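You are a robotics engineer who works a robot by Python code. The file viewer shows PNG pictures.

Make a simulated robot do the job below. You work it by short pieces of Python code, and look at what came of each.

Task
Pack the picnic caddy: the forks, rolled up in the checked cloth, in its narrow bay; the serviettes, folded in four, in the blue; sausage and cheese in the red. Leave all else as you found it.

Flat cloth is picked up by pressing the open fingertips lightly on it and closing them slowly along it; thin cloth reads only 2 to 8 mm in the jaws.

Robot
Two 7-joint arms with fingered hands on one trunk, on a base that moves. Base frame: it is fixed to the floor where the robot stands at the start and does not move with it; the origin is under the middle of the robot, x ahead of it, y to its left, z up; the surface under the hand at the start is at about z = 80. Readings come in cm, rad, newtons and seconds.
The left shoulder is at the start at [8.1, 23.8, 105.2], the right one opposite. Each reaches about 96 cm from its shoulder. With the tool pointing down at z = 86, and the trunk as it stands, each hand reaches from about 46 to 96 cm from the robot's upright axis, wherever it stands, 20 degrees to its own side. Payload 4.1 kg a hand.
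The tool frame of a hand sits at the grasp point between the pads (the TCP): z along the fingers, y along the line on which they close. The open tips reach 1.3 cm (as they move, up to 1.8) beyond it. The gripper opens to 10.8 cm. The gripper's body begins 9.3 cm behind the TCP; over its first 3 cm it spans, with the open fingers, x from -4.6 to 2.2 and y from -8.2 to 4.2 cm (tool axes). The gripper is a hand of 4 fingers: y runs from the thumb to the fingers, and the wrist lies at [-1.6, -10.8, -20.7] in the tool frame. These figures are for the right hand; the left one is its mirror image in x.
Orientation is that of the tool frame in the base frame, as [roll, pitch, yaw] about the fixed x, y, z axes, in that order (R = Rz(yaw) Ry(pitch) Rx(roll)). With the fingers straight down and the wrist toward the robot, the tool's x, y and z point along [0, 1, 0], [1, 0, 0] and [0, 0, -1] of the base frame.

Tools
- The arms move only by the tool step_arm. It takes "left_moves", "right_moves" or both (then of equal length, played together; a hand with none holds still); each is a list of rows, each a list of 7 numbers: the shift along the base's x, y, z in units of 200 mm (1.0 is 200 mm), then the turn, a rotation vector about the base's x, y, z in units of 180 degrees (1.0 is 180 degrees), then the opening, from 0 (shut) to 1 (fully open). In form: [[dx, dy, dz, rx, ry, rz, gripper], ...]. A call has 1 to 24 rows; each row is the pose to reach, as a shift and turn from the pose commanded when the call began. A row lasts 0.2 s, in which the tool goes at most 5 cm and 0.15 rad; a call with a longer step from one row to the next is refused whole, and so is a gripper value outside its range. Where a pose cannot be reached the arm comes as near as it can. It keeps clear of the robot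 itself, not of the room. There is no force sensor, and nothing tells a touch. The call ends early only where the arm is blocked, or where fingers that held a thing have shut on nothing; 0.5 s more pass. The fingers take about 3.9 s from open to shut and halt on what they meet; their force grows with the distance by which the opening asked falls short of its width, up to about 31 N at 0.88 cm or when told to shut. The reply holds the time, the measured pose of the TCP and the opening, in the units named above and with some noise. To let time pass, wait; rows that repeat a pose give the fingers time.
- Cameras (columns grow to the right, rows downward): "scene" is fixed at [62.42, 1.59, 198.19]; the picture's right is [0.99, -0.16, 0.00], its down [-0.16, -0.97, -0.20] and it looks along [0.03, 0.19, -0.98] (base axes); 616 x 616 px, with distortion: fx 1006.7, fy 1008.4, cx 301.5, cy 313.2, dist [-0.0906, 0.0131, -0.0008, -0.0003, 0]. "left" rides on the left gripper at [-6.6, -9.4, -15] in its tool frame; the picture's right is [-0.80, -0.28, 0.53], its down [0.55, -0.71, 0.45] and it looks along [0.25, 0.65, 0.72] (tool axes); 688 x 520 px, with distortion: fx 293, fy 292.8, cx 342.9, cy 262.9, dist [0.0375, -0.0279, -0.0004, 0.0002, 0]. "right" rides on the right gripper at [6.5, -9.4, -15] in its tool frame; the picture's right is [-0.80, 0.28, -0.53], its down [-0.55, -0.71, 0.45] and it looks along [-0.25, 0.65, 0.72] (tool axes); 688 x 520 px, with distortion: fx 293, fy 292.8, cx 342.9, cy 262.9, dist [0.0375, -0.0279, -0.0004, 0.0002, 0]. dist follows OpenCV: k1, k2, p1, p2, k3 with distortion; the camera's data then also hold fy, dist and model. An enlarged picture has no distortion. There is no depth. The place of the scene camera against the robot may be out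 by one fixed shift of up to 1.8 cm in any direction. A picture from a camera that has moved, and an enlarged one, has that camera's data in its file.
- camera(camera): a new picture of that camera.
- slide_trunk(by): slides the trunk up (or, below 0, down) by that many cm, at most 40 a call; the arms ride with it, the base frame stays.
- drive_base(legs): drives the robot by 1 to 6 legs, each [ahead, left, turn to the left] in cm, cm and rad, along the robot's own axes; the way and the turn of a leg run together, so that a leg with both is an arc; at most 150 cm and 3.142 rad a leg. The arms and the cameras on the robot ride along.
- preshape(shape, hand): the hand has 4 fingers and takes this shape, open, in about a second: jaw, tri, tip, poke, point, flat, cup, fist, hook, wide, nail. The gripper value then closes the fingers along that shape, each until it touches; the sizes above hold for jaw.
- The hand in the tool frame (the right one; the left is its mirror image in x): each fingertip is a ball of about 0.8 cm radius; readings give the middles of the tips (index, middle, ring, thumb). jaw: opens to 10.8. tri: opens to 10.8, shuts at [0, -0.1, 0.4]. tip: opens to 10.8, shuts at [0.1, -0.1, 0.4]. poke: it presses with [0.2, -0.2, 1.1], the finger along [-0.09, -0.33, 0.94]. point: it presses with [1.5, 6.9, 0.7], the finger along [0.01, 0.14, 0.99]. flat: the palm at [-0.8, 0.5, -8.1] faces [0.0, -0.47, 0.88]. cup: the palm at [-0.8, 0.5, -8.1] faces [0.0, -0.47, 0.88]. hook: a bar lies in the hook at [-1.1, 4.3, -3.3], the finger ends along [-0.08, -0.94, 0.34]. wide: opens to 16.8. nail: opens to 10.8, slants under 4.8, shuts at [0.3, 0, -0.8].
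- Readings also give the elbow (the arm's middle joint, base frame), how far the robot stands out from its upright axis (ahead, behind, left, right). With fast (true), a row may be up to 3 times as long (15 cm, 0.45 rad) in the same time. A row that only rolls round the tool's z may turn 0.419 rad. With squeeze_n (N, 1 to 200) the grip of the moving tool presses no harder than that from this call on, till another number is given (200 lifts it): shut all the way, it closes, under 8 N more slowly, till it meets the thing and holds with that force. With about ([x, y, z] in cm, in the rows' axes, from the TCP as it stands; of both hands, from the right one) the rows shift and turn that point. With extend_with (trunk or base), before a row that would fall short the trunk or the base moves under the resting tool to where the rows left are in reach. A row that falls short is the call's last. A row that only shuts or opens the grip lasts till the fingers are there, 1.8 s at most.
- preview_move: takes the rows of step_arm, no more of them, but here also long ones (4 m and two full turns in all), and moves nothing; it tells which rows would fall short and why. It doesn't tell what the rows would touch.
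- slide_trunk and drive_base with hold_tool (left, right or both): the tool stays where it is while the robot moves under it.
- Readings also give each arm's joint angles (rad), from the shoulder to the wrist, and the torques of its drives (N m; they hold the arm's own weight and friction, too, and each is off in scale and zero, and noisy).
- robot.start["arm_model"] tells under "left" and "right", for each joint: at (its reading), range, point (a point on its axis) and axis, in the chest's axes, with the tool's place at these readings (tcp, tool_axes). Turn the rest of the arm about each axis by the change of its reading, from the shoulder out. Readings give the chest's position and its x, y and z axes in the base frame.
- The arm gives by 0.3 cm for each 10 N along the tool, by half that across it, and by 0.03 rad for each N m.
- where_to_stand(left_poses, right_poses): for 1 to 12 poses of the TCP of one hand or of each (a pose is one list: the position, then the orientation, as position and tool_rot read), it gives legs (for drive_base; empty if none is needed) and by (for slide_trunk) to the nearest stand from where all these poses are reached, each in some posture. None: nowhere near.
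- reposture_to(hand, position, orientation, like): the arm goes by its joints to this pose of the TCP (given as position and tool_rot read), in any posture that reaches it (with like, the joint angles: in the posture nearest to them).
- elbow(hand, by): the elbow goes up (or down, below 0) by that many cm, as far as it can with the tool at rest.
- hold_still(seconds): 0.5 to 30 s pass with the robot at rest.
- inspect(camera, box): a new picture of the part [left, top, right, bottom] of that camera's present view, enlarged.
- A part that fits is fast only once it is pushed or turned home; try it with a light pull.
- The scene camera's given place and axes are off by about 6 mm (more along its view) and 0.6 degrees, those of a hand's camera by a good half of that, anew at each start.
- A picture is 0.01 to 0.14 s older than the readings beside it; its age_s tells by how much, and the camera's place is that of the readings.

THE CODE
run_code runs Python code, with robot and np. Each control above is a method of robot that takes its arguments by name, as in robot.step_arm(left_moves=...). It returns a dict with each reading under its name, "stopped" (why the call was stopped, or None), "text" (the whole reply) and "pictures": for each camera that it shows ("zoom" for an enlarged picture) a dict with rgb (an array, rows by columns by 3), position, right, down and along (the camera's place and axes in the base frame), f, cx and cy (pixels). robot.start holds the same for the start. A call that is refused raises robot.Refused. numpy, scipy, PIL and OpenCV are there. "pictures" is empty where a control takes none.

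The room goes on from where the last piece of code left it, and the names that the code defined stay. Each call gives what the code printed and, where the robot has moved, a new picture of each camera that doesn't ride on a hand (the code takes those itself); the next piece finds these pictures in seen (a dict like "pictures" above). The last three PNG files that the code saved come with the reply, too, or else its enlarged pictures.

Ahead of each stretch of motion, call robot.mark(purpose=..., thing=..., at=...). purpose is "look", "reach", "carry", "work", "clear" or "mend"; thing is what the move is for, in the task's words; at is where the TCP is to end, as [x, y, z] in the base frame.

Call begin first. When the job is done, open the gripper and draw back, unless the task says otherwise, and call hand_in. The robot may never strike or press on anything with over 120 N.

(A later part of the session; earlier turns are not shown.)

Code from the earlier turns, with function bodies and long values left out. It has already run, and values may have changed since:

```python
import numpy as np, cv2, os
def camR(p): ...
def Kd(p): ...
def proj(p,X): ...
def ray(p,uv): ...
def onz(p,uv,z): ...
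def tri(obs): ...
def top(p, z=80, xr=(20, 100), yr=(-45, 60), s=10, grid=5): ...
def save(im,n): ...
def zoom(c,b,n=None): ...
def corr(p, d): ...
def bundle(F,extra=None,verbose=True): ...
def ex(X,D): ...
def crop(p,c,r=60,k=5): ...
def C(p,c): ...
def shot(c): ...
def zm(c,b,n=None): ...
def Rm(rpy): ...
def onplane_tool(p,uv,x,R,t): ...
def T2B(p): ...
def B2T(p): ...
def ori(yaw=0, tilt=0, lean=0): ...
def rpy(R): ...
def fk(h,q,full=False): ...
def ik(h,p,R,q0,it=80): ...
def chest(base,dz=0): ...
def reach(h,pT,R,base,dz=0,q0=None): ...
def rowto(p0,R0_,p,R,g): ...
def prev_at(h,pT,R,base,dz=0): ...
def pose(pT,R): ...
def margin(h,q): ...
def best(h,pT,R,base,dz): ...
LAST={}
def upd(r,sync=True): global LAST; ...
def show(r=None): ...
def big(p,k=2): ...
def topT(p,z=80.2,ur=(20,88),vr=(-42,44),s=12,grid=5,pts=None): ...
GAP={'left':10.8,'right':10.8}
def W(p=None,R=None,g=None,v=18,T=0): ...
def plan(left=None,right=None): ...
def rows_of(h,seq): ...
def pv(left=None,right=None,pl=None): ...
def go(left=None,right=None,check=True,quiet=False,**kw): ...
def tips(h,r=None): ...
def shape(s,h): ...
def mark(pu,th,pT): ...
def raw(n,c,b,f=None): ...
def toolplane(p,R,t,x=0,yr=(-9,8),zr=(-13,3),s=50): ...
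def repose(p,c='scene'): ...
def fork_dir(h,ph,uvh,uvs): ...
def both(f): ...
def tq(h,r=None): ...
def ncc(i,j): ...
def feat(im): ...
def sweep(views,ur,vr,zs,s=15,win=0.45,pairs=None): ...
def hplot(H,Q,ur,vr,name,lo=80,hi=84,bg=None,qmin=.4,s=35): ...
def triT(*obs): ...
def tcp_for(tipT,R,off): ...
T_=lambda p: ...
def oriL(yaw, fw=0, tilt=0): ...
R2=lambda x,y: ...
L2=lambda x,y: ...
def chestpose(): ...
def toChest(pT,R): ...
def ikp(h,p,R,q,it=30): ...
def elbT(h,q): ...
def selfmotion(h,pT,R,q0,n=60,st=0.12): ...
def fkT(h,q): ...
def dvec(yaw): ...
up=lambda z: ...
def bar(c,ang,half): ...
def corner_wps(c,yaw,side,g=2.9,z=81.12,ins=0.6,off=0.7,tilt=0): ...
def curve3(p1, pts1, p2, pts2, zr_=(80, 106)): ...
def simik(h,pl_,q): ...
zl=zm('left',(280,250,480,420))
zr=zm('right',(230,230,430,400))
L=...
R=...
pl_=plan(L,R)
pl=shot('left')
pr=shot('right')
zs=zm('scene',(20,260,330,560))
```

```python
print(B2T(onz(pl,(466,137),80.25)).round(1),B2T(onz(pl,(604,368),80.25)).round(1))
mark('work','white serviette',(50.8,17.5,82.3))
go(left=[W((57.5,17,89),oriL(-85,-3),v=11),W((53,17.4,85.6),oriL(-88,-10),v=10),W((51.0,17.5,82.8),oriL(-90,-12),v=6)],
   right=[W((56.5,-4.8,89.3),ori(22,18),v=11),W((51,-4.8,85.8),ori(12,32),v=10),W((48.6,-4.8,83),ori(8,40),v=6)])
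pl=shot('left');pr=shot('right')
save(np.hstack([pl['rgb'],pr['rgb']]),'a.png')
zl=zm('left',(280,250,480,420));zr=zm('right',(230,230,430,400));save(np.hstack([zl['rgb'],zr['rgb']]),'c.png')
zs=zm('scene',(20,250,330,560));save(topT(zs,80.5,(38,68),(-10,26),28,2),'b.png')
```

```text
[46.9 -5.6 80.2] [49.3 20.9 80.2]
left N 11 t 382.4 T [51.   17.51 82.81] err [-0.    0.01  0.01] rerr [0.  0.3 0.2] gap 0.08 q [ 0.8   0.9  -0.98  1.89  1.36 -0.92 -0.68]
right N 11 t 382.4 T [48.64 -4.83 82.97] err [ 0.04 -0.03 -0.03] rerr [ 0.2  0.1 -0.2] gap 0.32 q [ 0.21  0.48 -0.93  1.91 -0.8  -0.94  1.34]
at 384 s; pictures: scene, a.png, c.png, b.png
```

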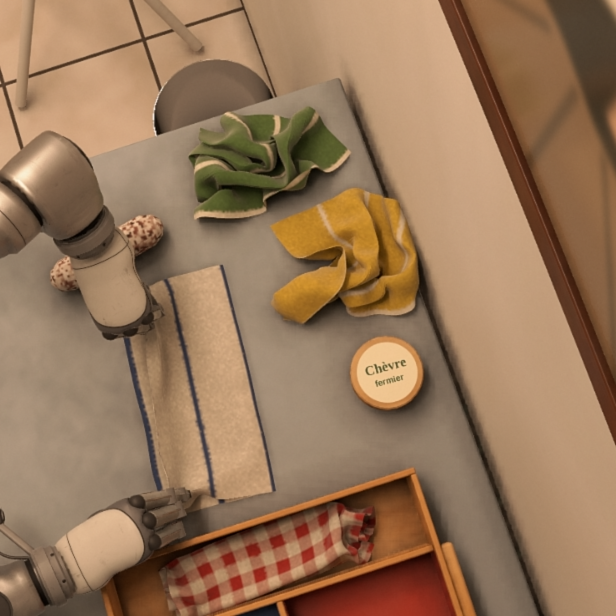

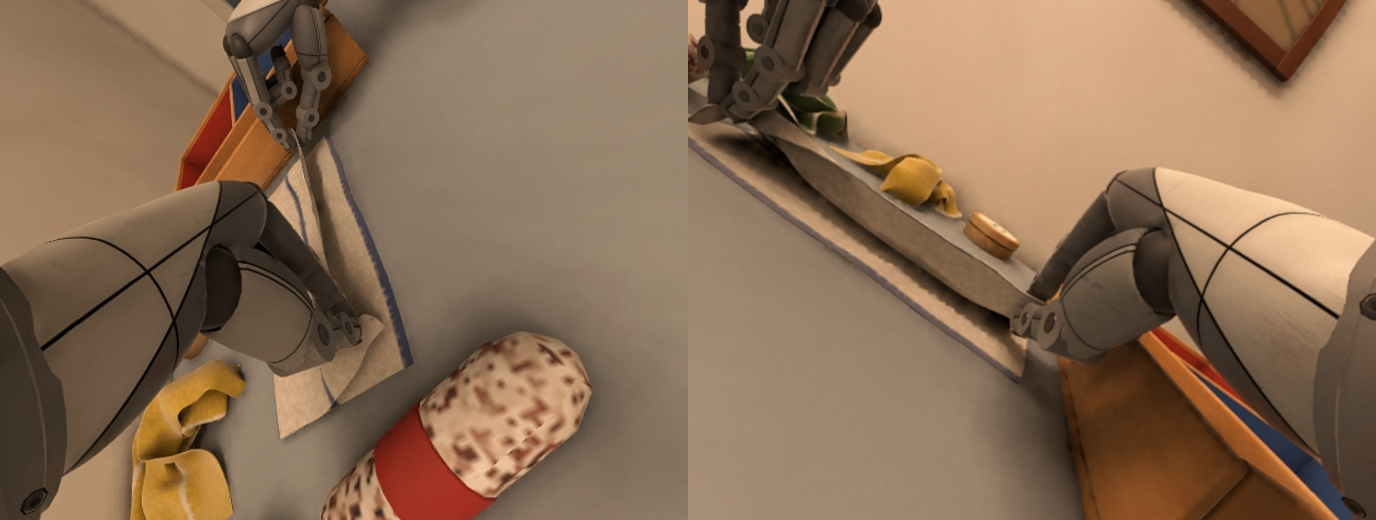

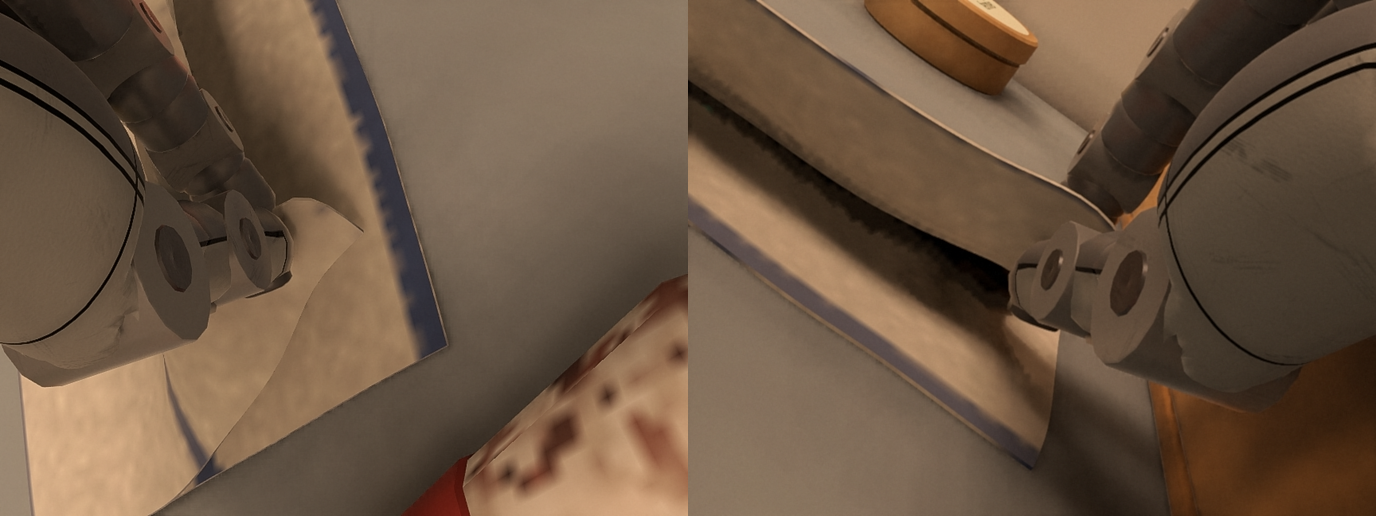

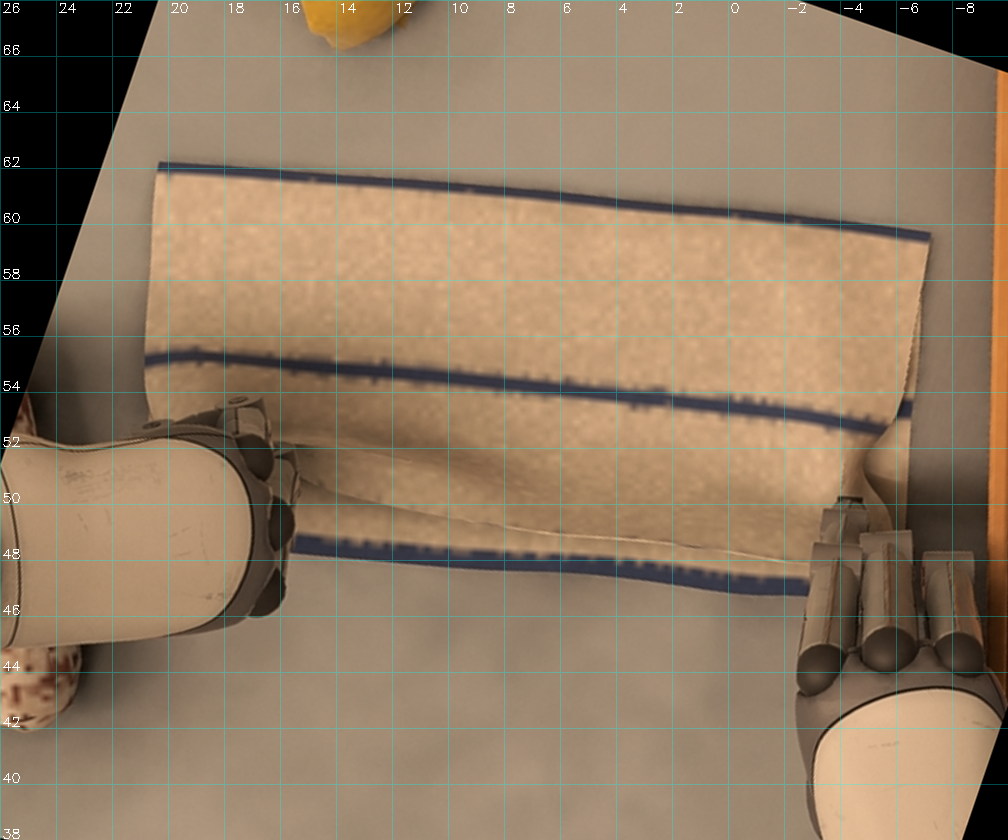

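```python
mark('clear','white serviette',(49.3,7.6,87))
go(left=[W((50.8,17.6,82.2),T=.3),W((50.6,18.6,82.2),None,2.6,T=1.0),W((50.2,18.8,86),oriL(-90,-8),3.2,v=9),W((49.5,14,88.5),ori(-93),3.2),W((49.2,7.6,86.5),ori(-95),3.2)],
   right=[W((48.4,-4.8,82.8),T=.3),W((47.9,-4.8,82.9),None,2.2,T=1.0),W((45.5,-4.3,86.5),ori(12,32),3.2,v=9),W((50,-3,91),ori(48,14),3.2),W((59.6,5,88.5),ori(85),3.2)])
pl=shot('left');pr=shot('right')
save(np.hstack([pl['rgb'],pr['rgb']]),'a.png')
zs=zm('scene',(60,240,330,540));save(np.vstack([topT(zs,80.5,(42,66),(-10,26),24,2),topT(pl,80.5,(42,66),(-10,26),24,2)]),'b.png')
```

```text
left N 23 t 389.4 T [49.23  7.6  86.48] err [ 0.03 -0.   -0.02] rerr [ 0.1 -0.   0. ] gap 2.89 q [ 0.99  0.72 -1.02  1.79  1.54 -1.09 -0.57]
right N 23 t 389.4 T [59.69  5.03 88.48] err [ 0.09  0.03 -0.02] rerr [-0.2  0.2  0.1] gap 2.98 q [ 1.26  0.56 -1.23  1.38  1.69 -0.92 -0.54]
at 389 s; pictures: scene, a.png, b.png
```

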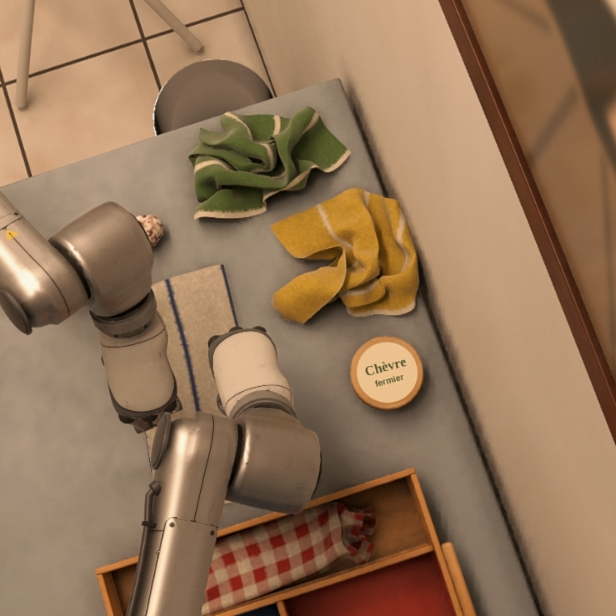

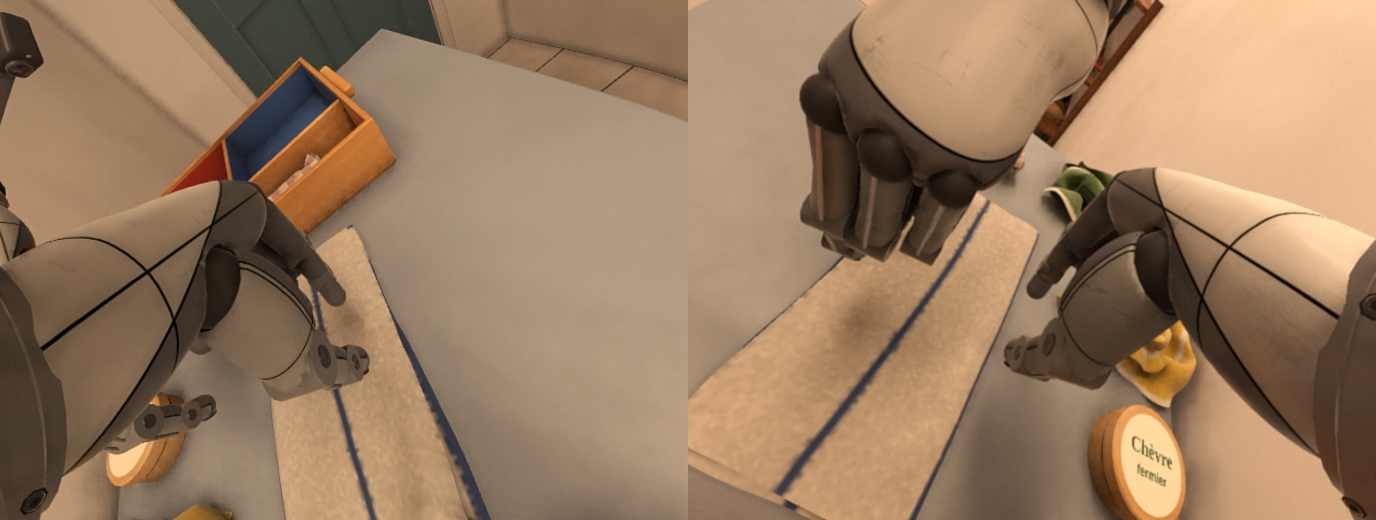

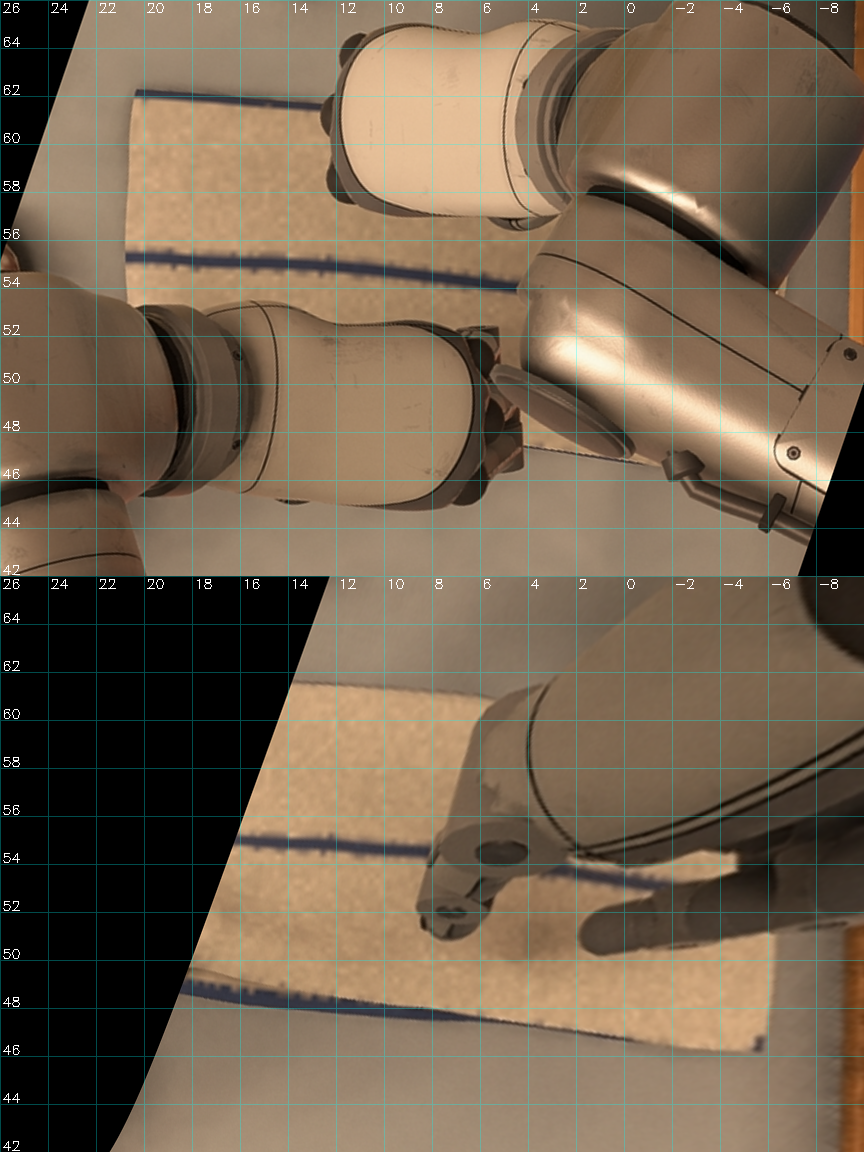

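```python
PL=np.array([48.9,7.6,81.15]);PR=np.array([59.6,6.7,81.17])
mark('reach','white serviette',PL)
go(left=[W(PL+up(1.2),None,3.2,v=9),W(PL,v=3),W(None,None,0.3,T=2.2),W(None,None,0,T=.5)],right=[W(PR+up(1.2),None,3.2,v=9),W(PR,v=3),W(None,None,0.3,T=2.2),W(None,None,0,T=.5)])
mark('work','white serviette',PL+up(6))
go(left=[W(PL+up(6),v=6)],right=[W(PR+up(6),v=6)])
pl=shot('left');pr=shot('right')
save(big(pl),'a.png');save(big(pr),'b.png')
```

```text
left N 21 t 394.6 T [48.93  7.57 81.24] err [ 0.03 -0.03  0.09] rerr [ 0.1 -0.   0. ] gap 0.49 q [ 0.93  0.68 -1.06  1.73  1.49 -1.04 -0.63]
right N 21 t 394.6 T [59.62  6.77 81.28] err [0.02 0.07 0.11] rerr [-0.1  0.2  0. ] gap 0.59 q [ 1.19  0.45 -1.25  1.25  1.64 -0.87 -0.62]
left N 6 t 396.3 T [48.88  7.58 87.11] err [-0.02 -0.02 -0.04] rerr [ 0.1 -0.   0. ] gap 0.47 q [ 0.99  0.73 -1.01  1.82  1.53 -1.1  -0.55]
right N 6 t 396.3 T [59.65  6.76 87.17] err [0.05 0.06 0.  ] rerr [-0.2  0.1  0. ] gap 0.53 q [ 1.26  0.51 -1.24  1.35  1.67 -0.91 -0.54]
at 396 s; pictures: scene, a.png, b.png
```

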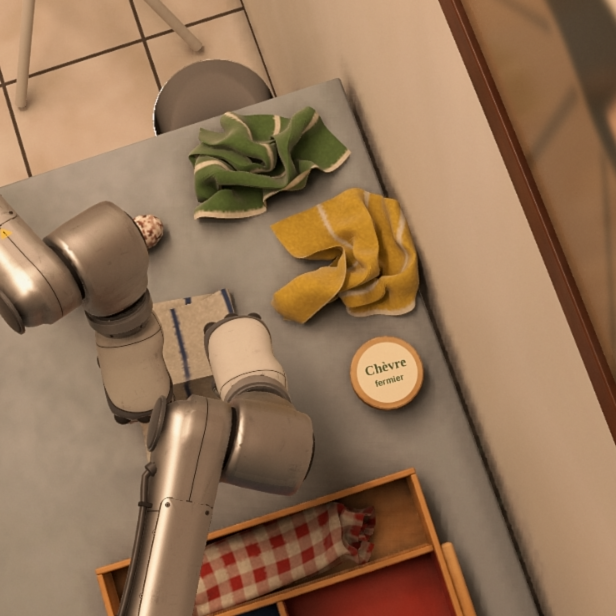

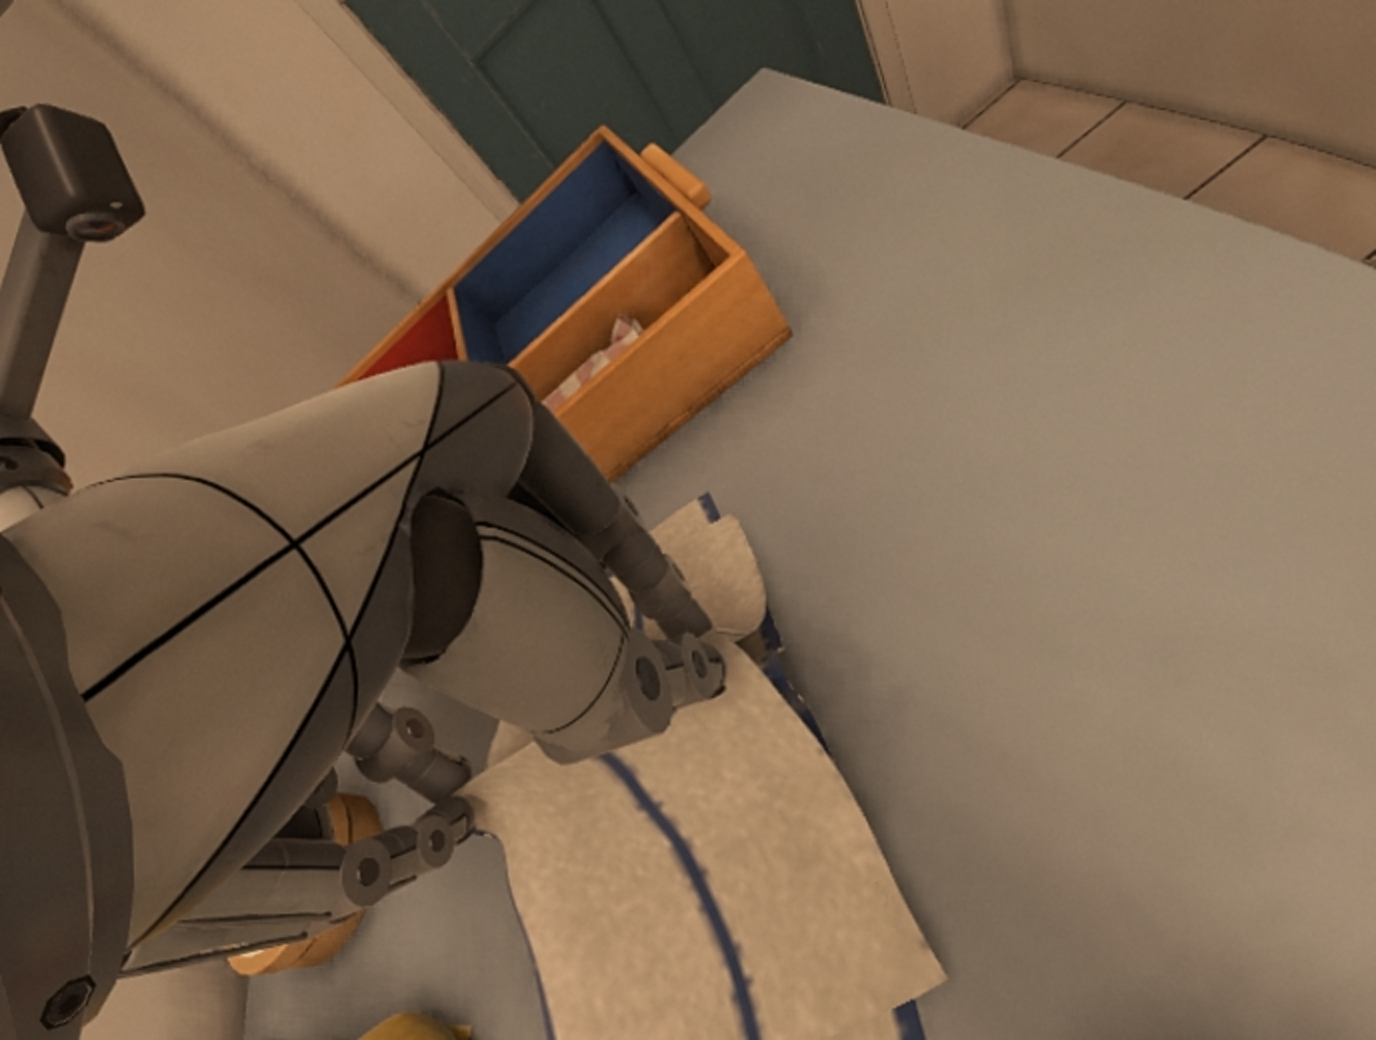

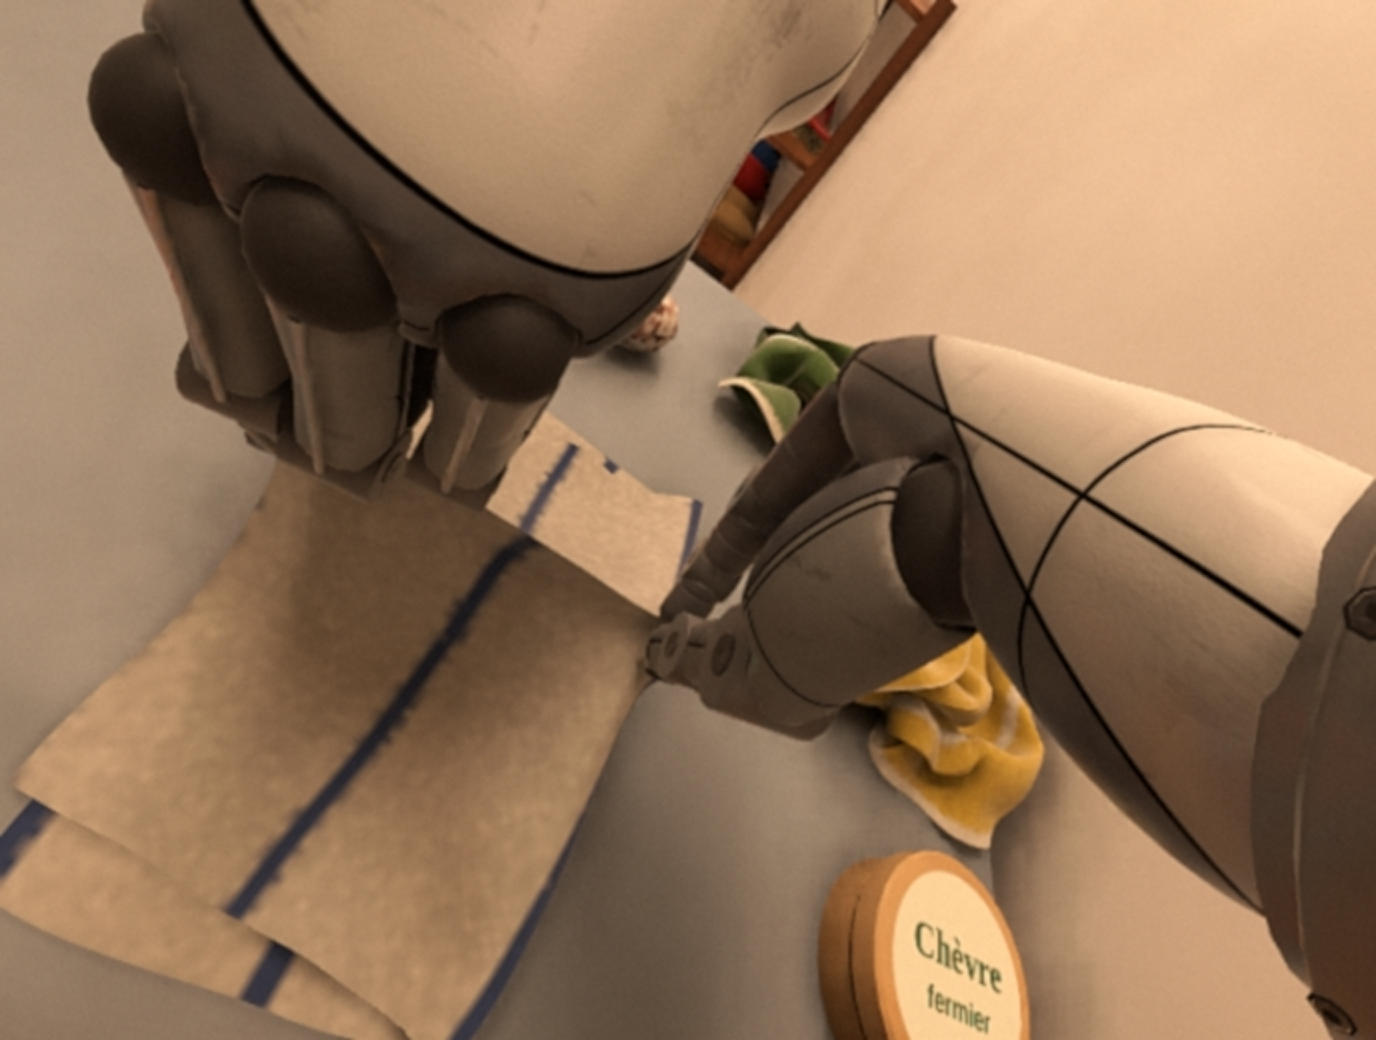

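```python
zl=zm('left',(320,230,480,400));save(big(zl),'a.png')
```

```text
at 399 s; pictures: a.png
```

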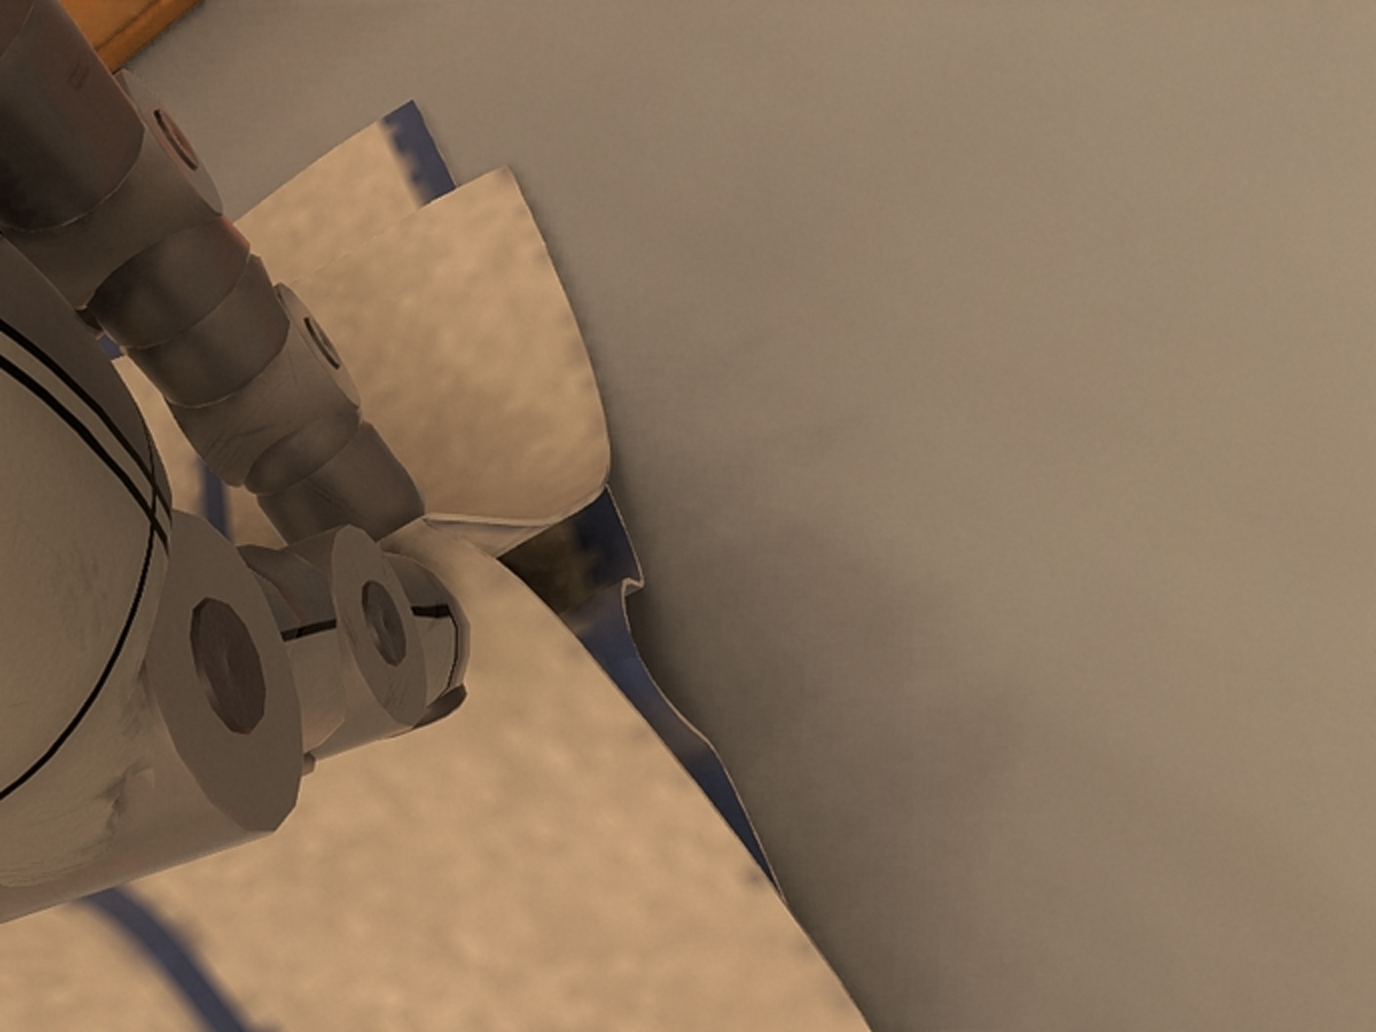

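```python
mark('mend','white serviette',(47.6,7.7,84))
go(left=[W((51.0,7.5,85.3),oriL(-95,-20),v=6),W((51.0,7.5,85.2),None,2.4,T=.9),W((48.8,7.6,86),None,3.0,v=7),W((46.5,7.8,84.5),oriL(-95,-20),3.0,v=7)])
pl=shot('left');pr=shot('right')
zl=zm('left',(240,200,480,480));save(big(zl),'a.png');save(big(pr),'b.png')
save(topT(pl,80.3,(42,58),(-4,20),40,1),'c.png')
```

```text
left N 13 t 403.3 T [46.46  7.81 84.48] err [-0.04  0.01 -0.02] rerr [-0.1  0.2 -0.1] gap 3.1 q [ 0.81  0.79 -1.09  2.09  0.98 -0.94 -0.41]
at 403 s; pictures: scene, a.png, b.png, c.png
```

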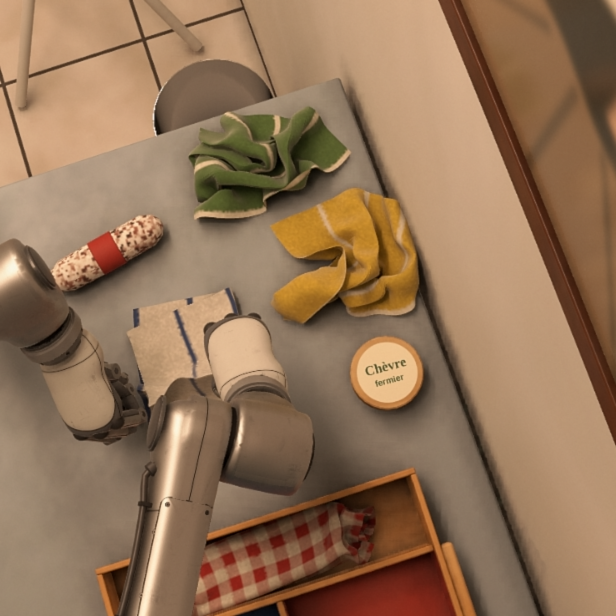

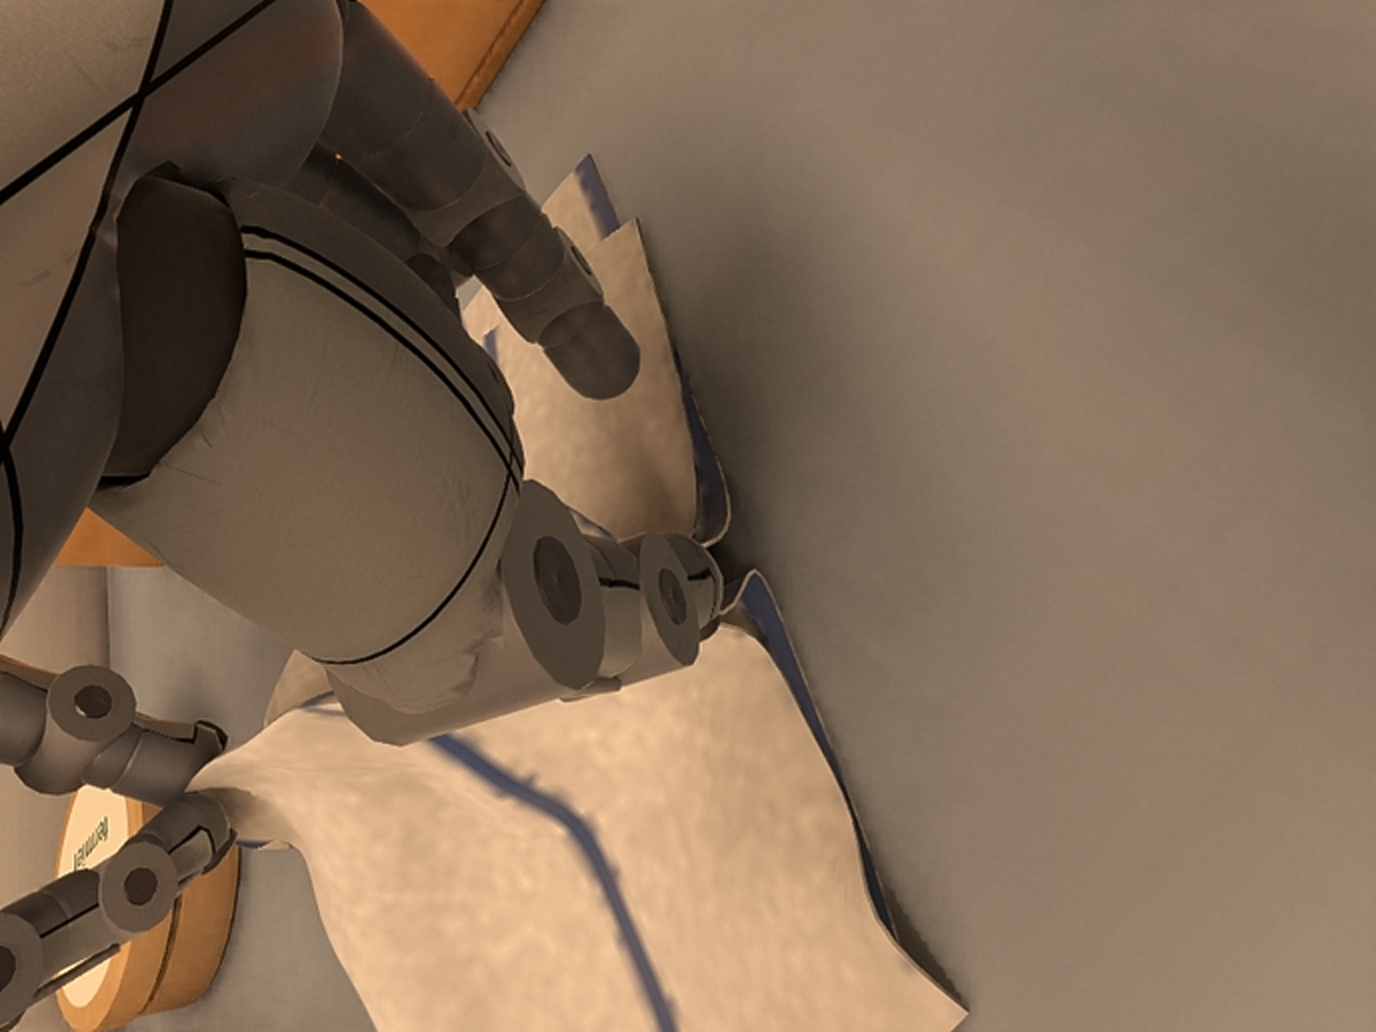

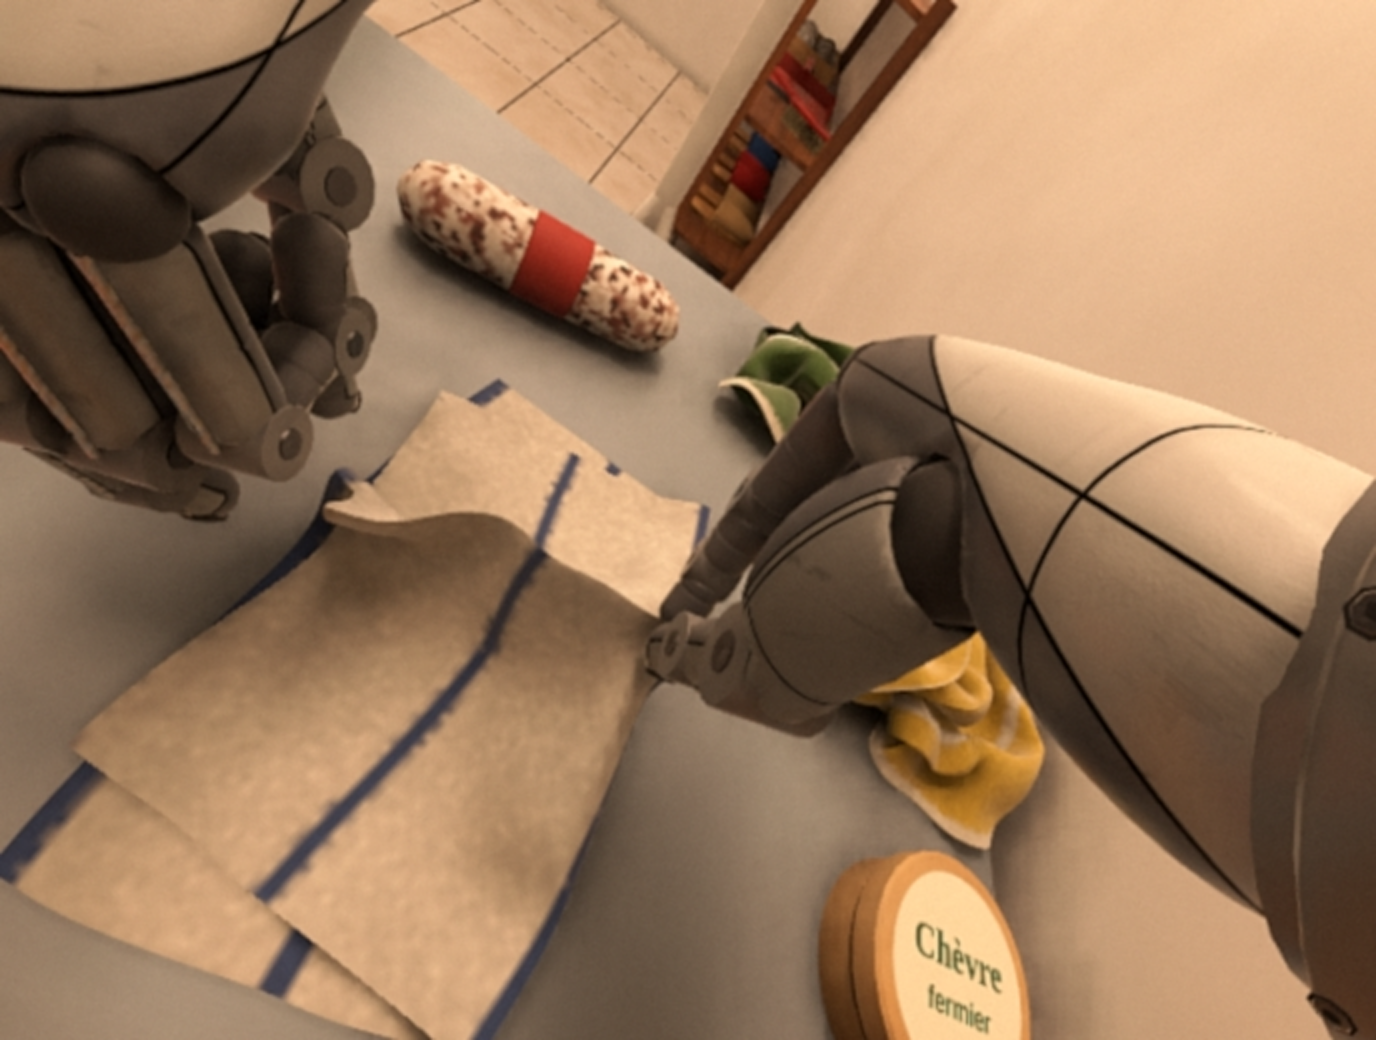

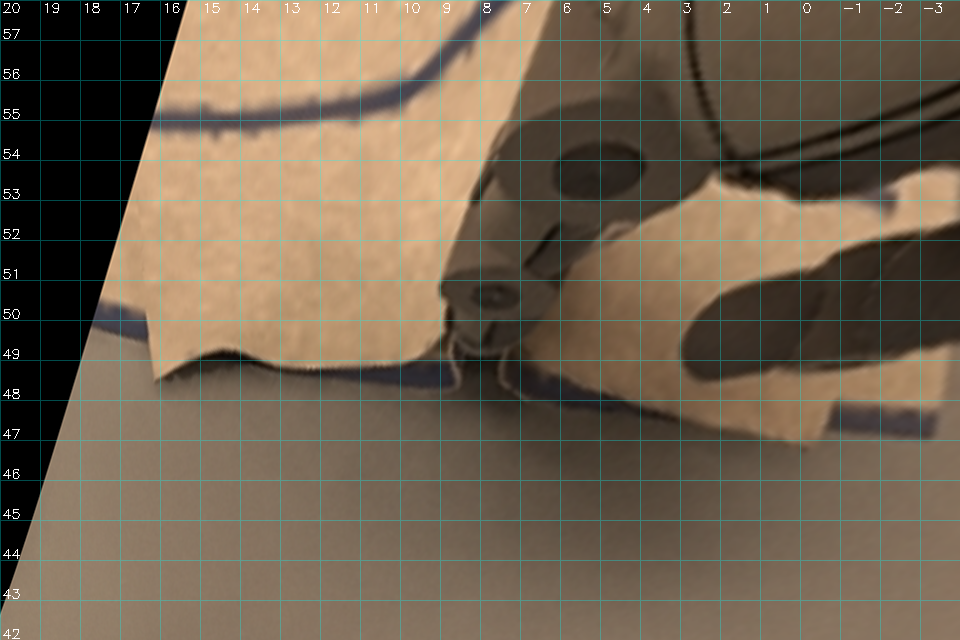

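```python
PL=np.array([48.5,8.0,81.5])
go(left=[W(PL+(-1.8,0,.6),oriL(-93,-15),2.0,v=6),W(PL,None,1.9,v=4),W(None,None,0,T=1.2)])
zl=zm('left',(300,250,420,380))
mark('work','white serviette',(48.9,7.8,95))
go(left=[W((48.8,7.9,86),oriL(-94,-8),v=6),W((49,7.7,90),oriL(-95,0),v=7)],right=[W((59.6,6.7,87.6)),W((59.6,6.7,90))])
pl=shot('left');pr=shot('right')
save(np.vstack([np.hstack([pl['rgb'],pr['rgb']]),np.hstack([zl['rgb'],zm('left',(300,230,480,420))['rgb']])]),'a.png')
```

```text
time: 408.2
left_position: [46.49, 15.73, 81.74]
left_tool_rot: [3.138, -0.267, 0.125]
left_finger_gap: 0.53
left_shape: tip
left_fingertips: [[-0.12, 0.77, 0.24], [0.93, -0.45, -5.97], [2.75, -0.52, -6.95], [-0.24, -0.14, 0.0]]
left_joint angles: [0.82, 0.745, -1.093, 1.951, 1.08, -0.895, -0.464]
left_joint torques: [20.27, 5.11, 9.48, 4.31, -0.77, 0.74, -0.03]
left_elbow: [17.1, 50.7, 103.4]
right_position: [57.66, 16.71, 87.15]
right_tool_rot: [-3.138, -0.003, -3.06]
right_finger_gap: 0.46
right_shape: tip
right_fingertips: [[0.2, 0.56, 0.25], [-1.02, -0.26, -6.27], [-2.73, -0.45, -7.12], [0.1, -0.75, 0.18]]
right_joint angles: [1.26, 0.51, -1.241, 1.344, 1.67, -0.908, -0.538]
right_joint torques: [35.62, 10.63, 16.51, -0.05, -0.56, 1.11, -0.09]
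right_elbow: [40.2, -21.8, 113.7]
left joints allow a turn about the tool's z of: [1.571, -2.269]
trunk travel left (down, up): [-71.6, 22.4]
robot x, y, heading: [-10.26, 1.27, 0.178]
stands out: [76.0, 29.0, 51.0, 38.0]
chest position: [-9.71, 1.26, 120.9]
chest axes: [[0.9842, 0.177, -0.0047], [-0.177, 0.9842, -0.0006], [0.0046, 0.0014, 1.0]]
stopped in row 12 (left hand): the arm was blocked; the commanded pose is now the measured one
Traceback (most recent call last):
  File "code143", line 2, in <module>
    go(left=[W(PL+(-1.8,0,.6),oriL(-93,-15),2.0,v=6),W(PL,None,1.9,v=4),W(None,None,0,T=1.2)])
    ~~^^^^^^^^^^^^^^^^^^^^^^^^^^^^^^^^^^^^^^^^^^^^^^^^^^^^^^^^^^^^^^^^^^^^^^^^^^^^^^^^^^^^^^^^
  File "code18", line 54, in go
    upd(r);print(r['text']);raise RuntimeError('stopped: '+str(r['stopped']))
                            ^^^^^^^^^^^^^^^^^^^^^^^^^^^^^^^^^^^^^^^^^^^^^^^^^
RuntimeError: stopped: stopped in row 12 (left hand): the arm was blocked; the commanded pose is now the measured one
at 408 s; pictures: scene
```

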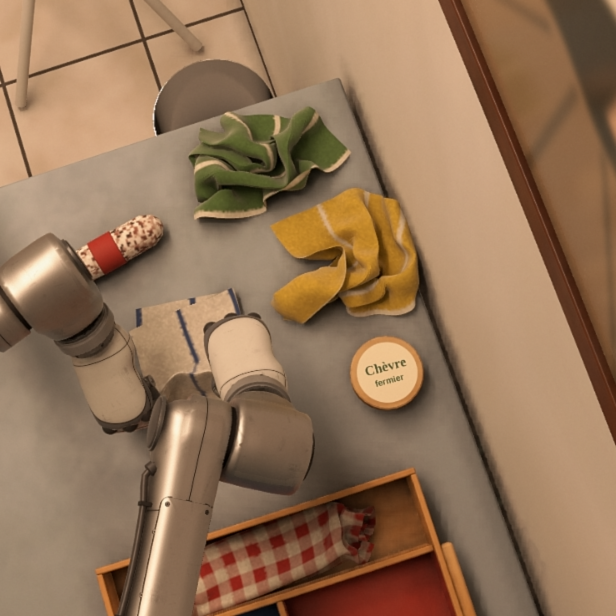

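```python
GAP['left']=0;GAP['right']=0;show();print(tips('left').round(2))
zl=zm('left',(280,230,460,420));save(big(zl),'a.png');pr=shot('right');save(big(pr),'b.png')
```

```text
t 408.2 stopped stopped in row 12 (left hand): the arm was blocked; the commanded pose is now the measured one base [-10.26, 1.27, 0.178] chest z 120.9
left T [48.47  7.7  81.74] rot [3.138, -0.267, 0.125] gap 0.53 q [ 0.82  0.74 -1.09  1.95  1.08 -0.9  -0.46] elbow [ 25.  47. 103.]
right T [59.65  6.79 87.15] rot [-3.138, -0.003, -3.06] gap 0.46 q [ 1.26  0.51 -1.24  1.34  1.67 -0.91 -0.54] elbow [ 36. -28. 114.]
[[48.38  6.93 81.48]
 [47.82  8.2  87.74]
 [49.31  8.21 89.17]
 [48.25  7.85 81.68]]
at 408 s; pictures: a.png, b.png
```

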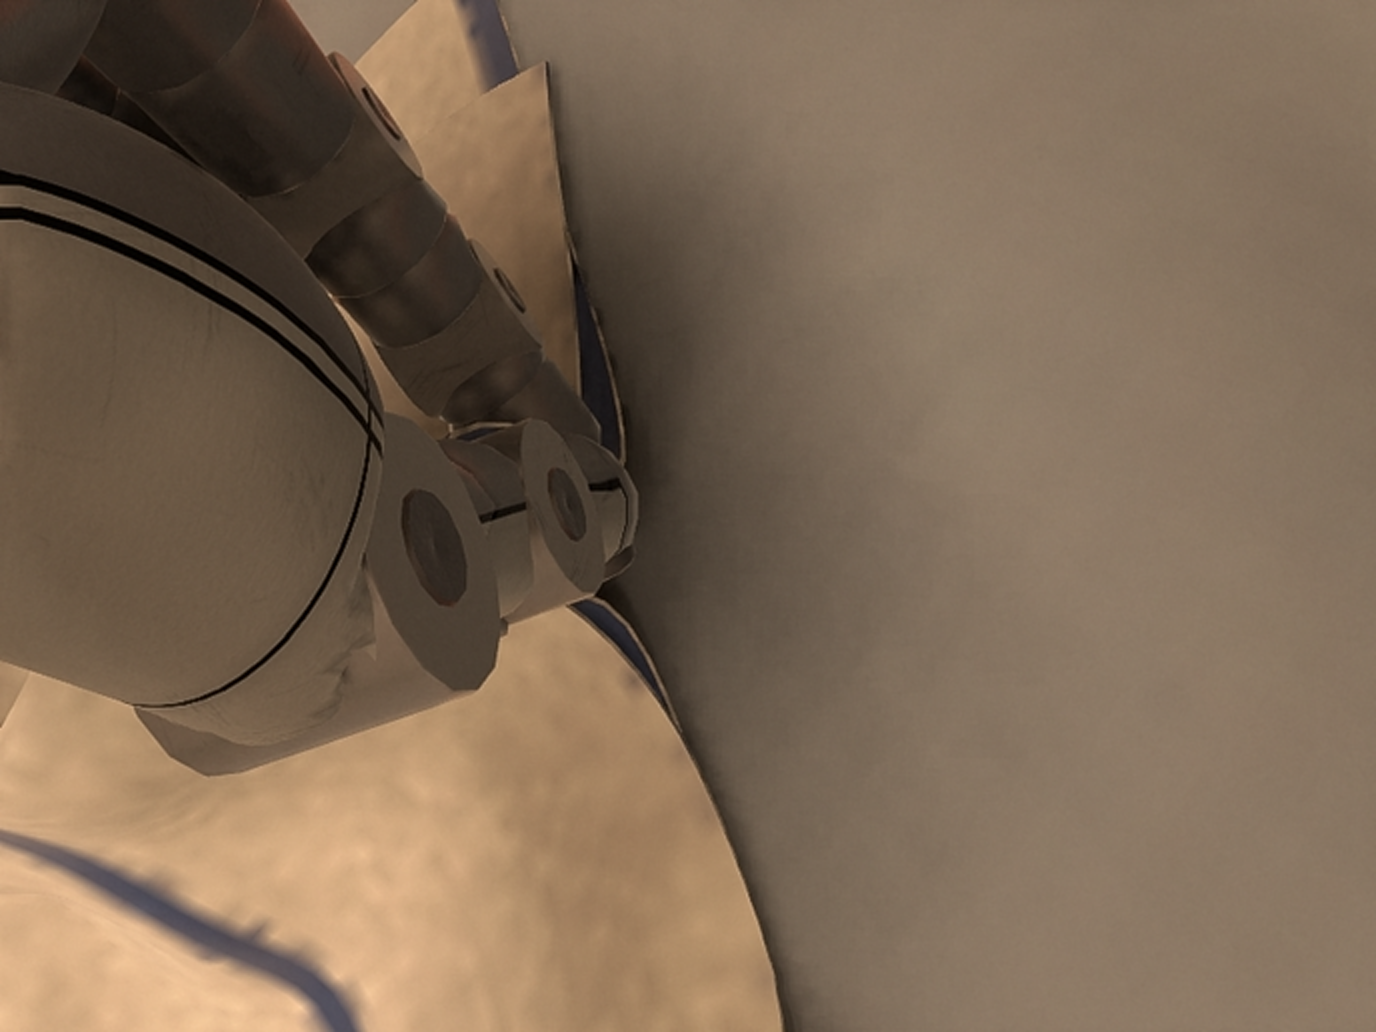

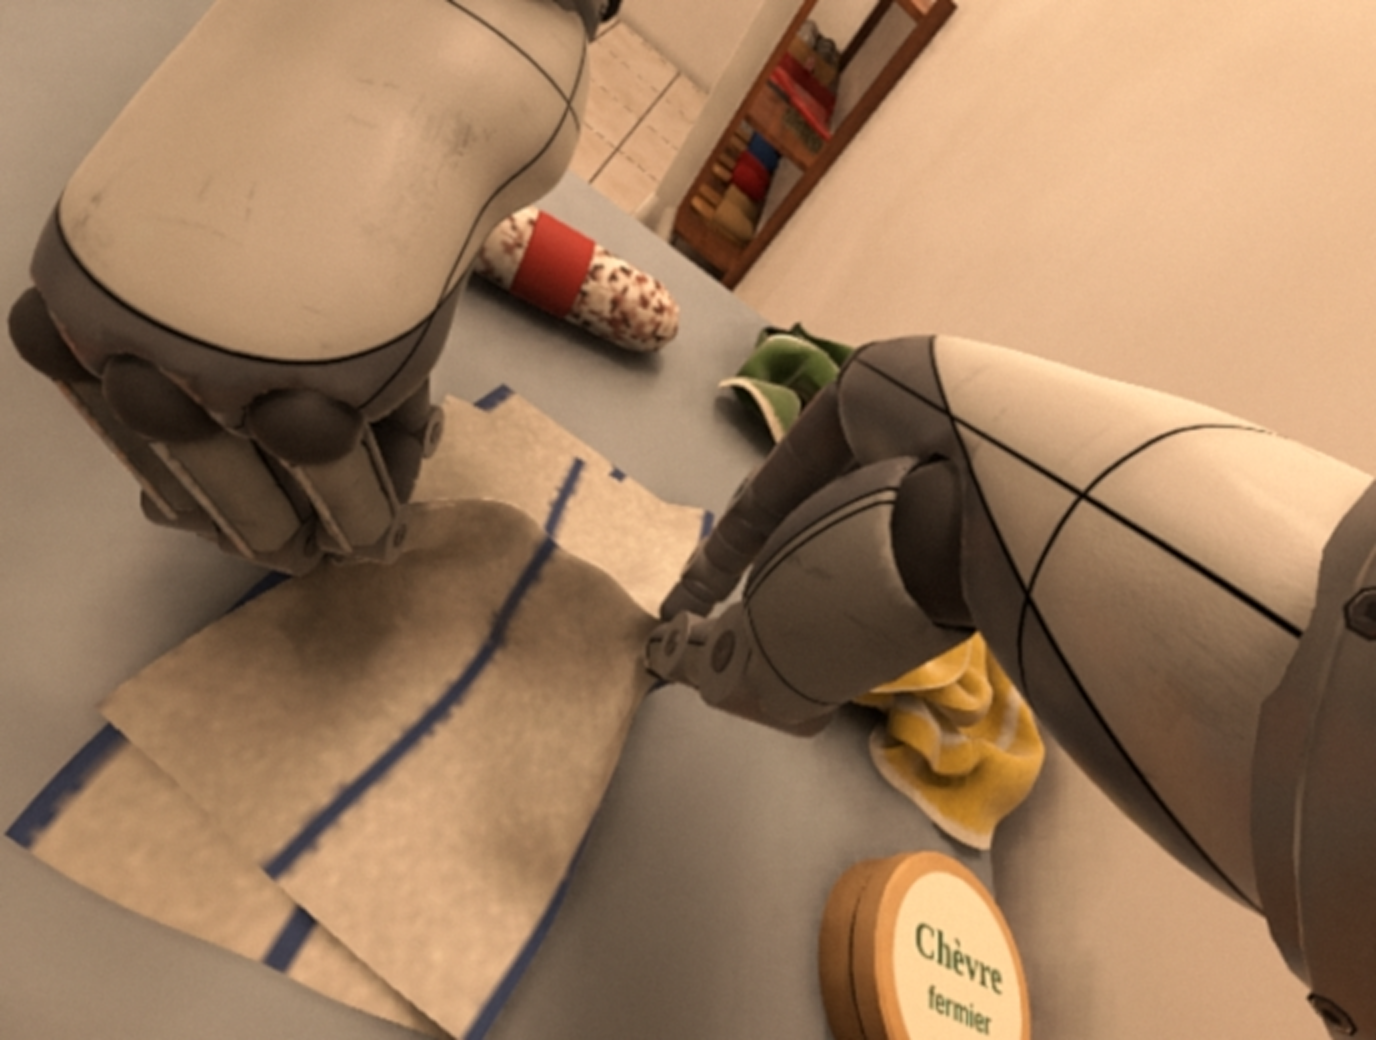

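```python
mark('work','white serviette',(48.6,7.7,95))
go(left=[W((48.4,7.7,86),oriL(-94,-8),v=6),W((48.3,7.7,91),oriL(-95,0),v=7)],right=[W((59.6,6.7,87.6)),W((59.6,6.7,90.6))])
pl=shot('left');pr=shot('right')
save(np.vstack([np.hstack([pl['rgb'],pr['rgb']]),np.hstack([zm('left',(300,230,520,450))['rgb'],zm('right',(60,180,400,480))['rgb']])]),'a.png')
```

```text
left N 9 t 410.5 T [48.38  7.62 91.09] err [ 0.08 -0.08  0.09] rerr [-0.2  0.1 -0.4] gap 0.53 q [ 1.03  0.76 -0.99  1.87  1.59 -1.13 -0.51]
right N 9 t 410.5 T [59.6   6.69 90.65] err [ 0.   -0.01  0.05] rerr [0. 0. 0.] gap 0.46 q [ 1.29  0.54 -1.22  1.39  1.68 -0.95 -0.5 ]
at 411 s; pictures: scene, a.png
```

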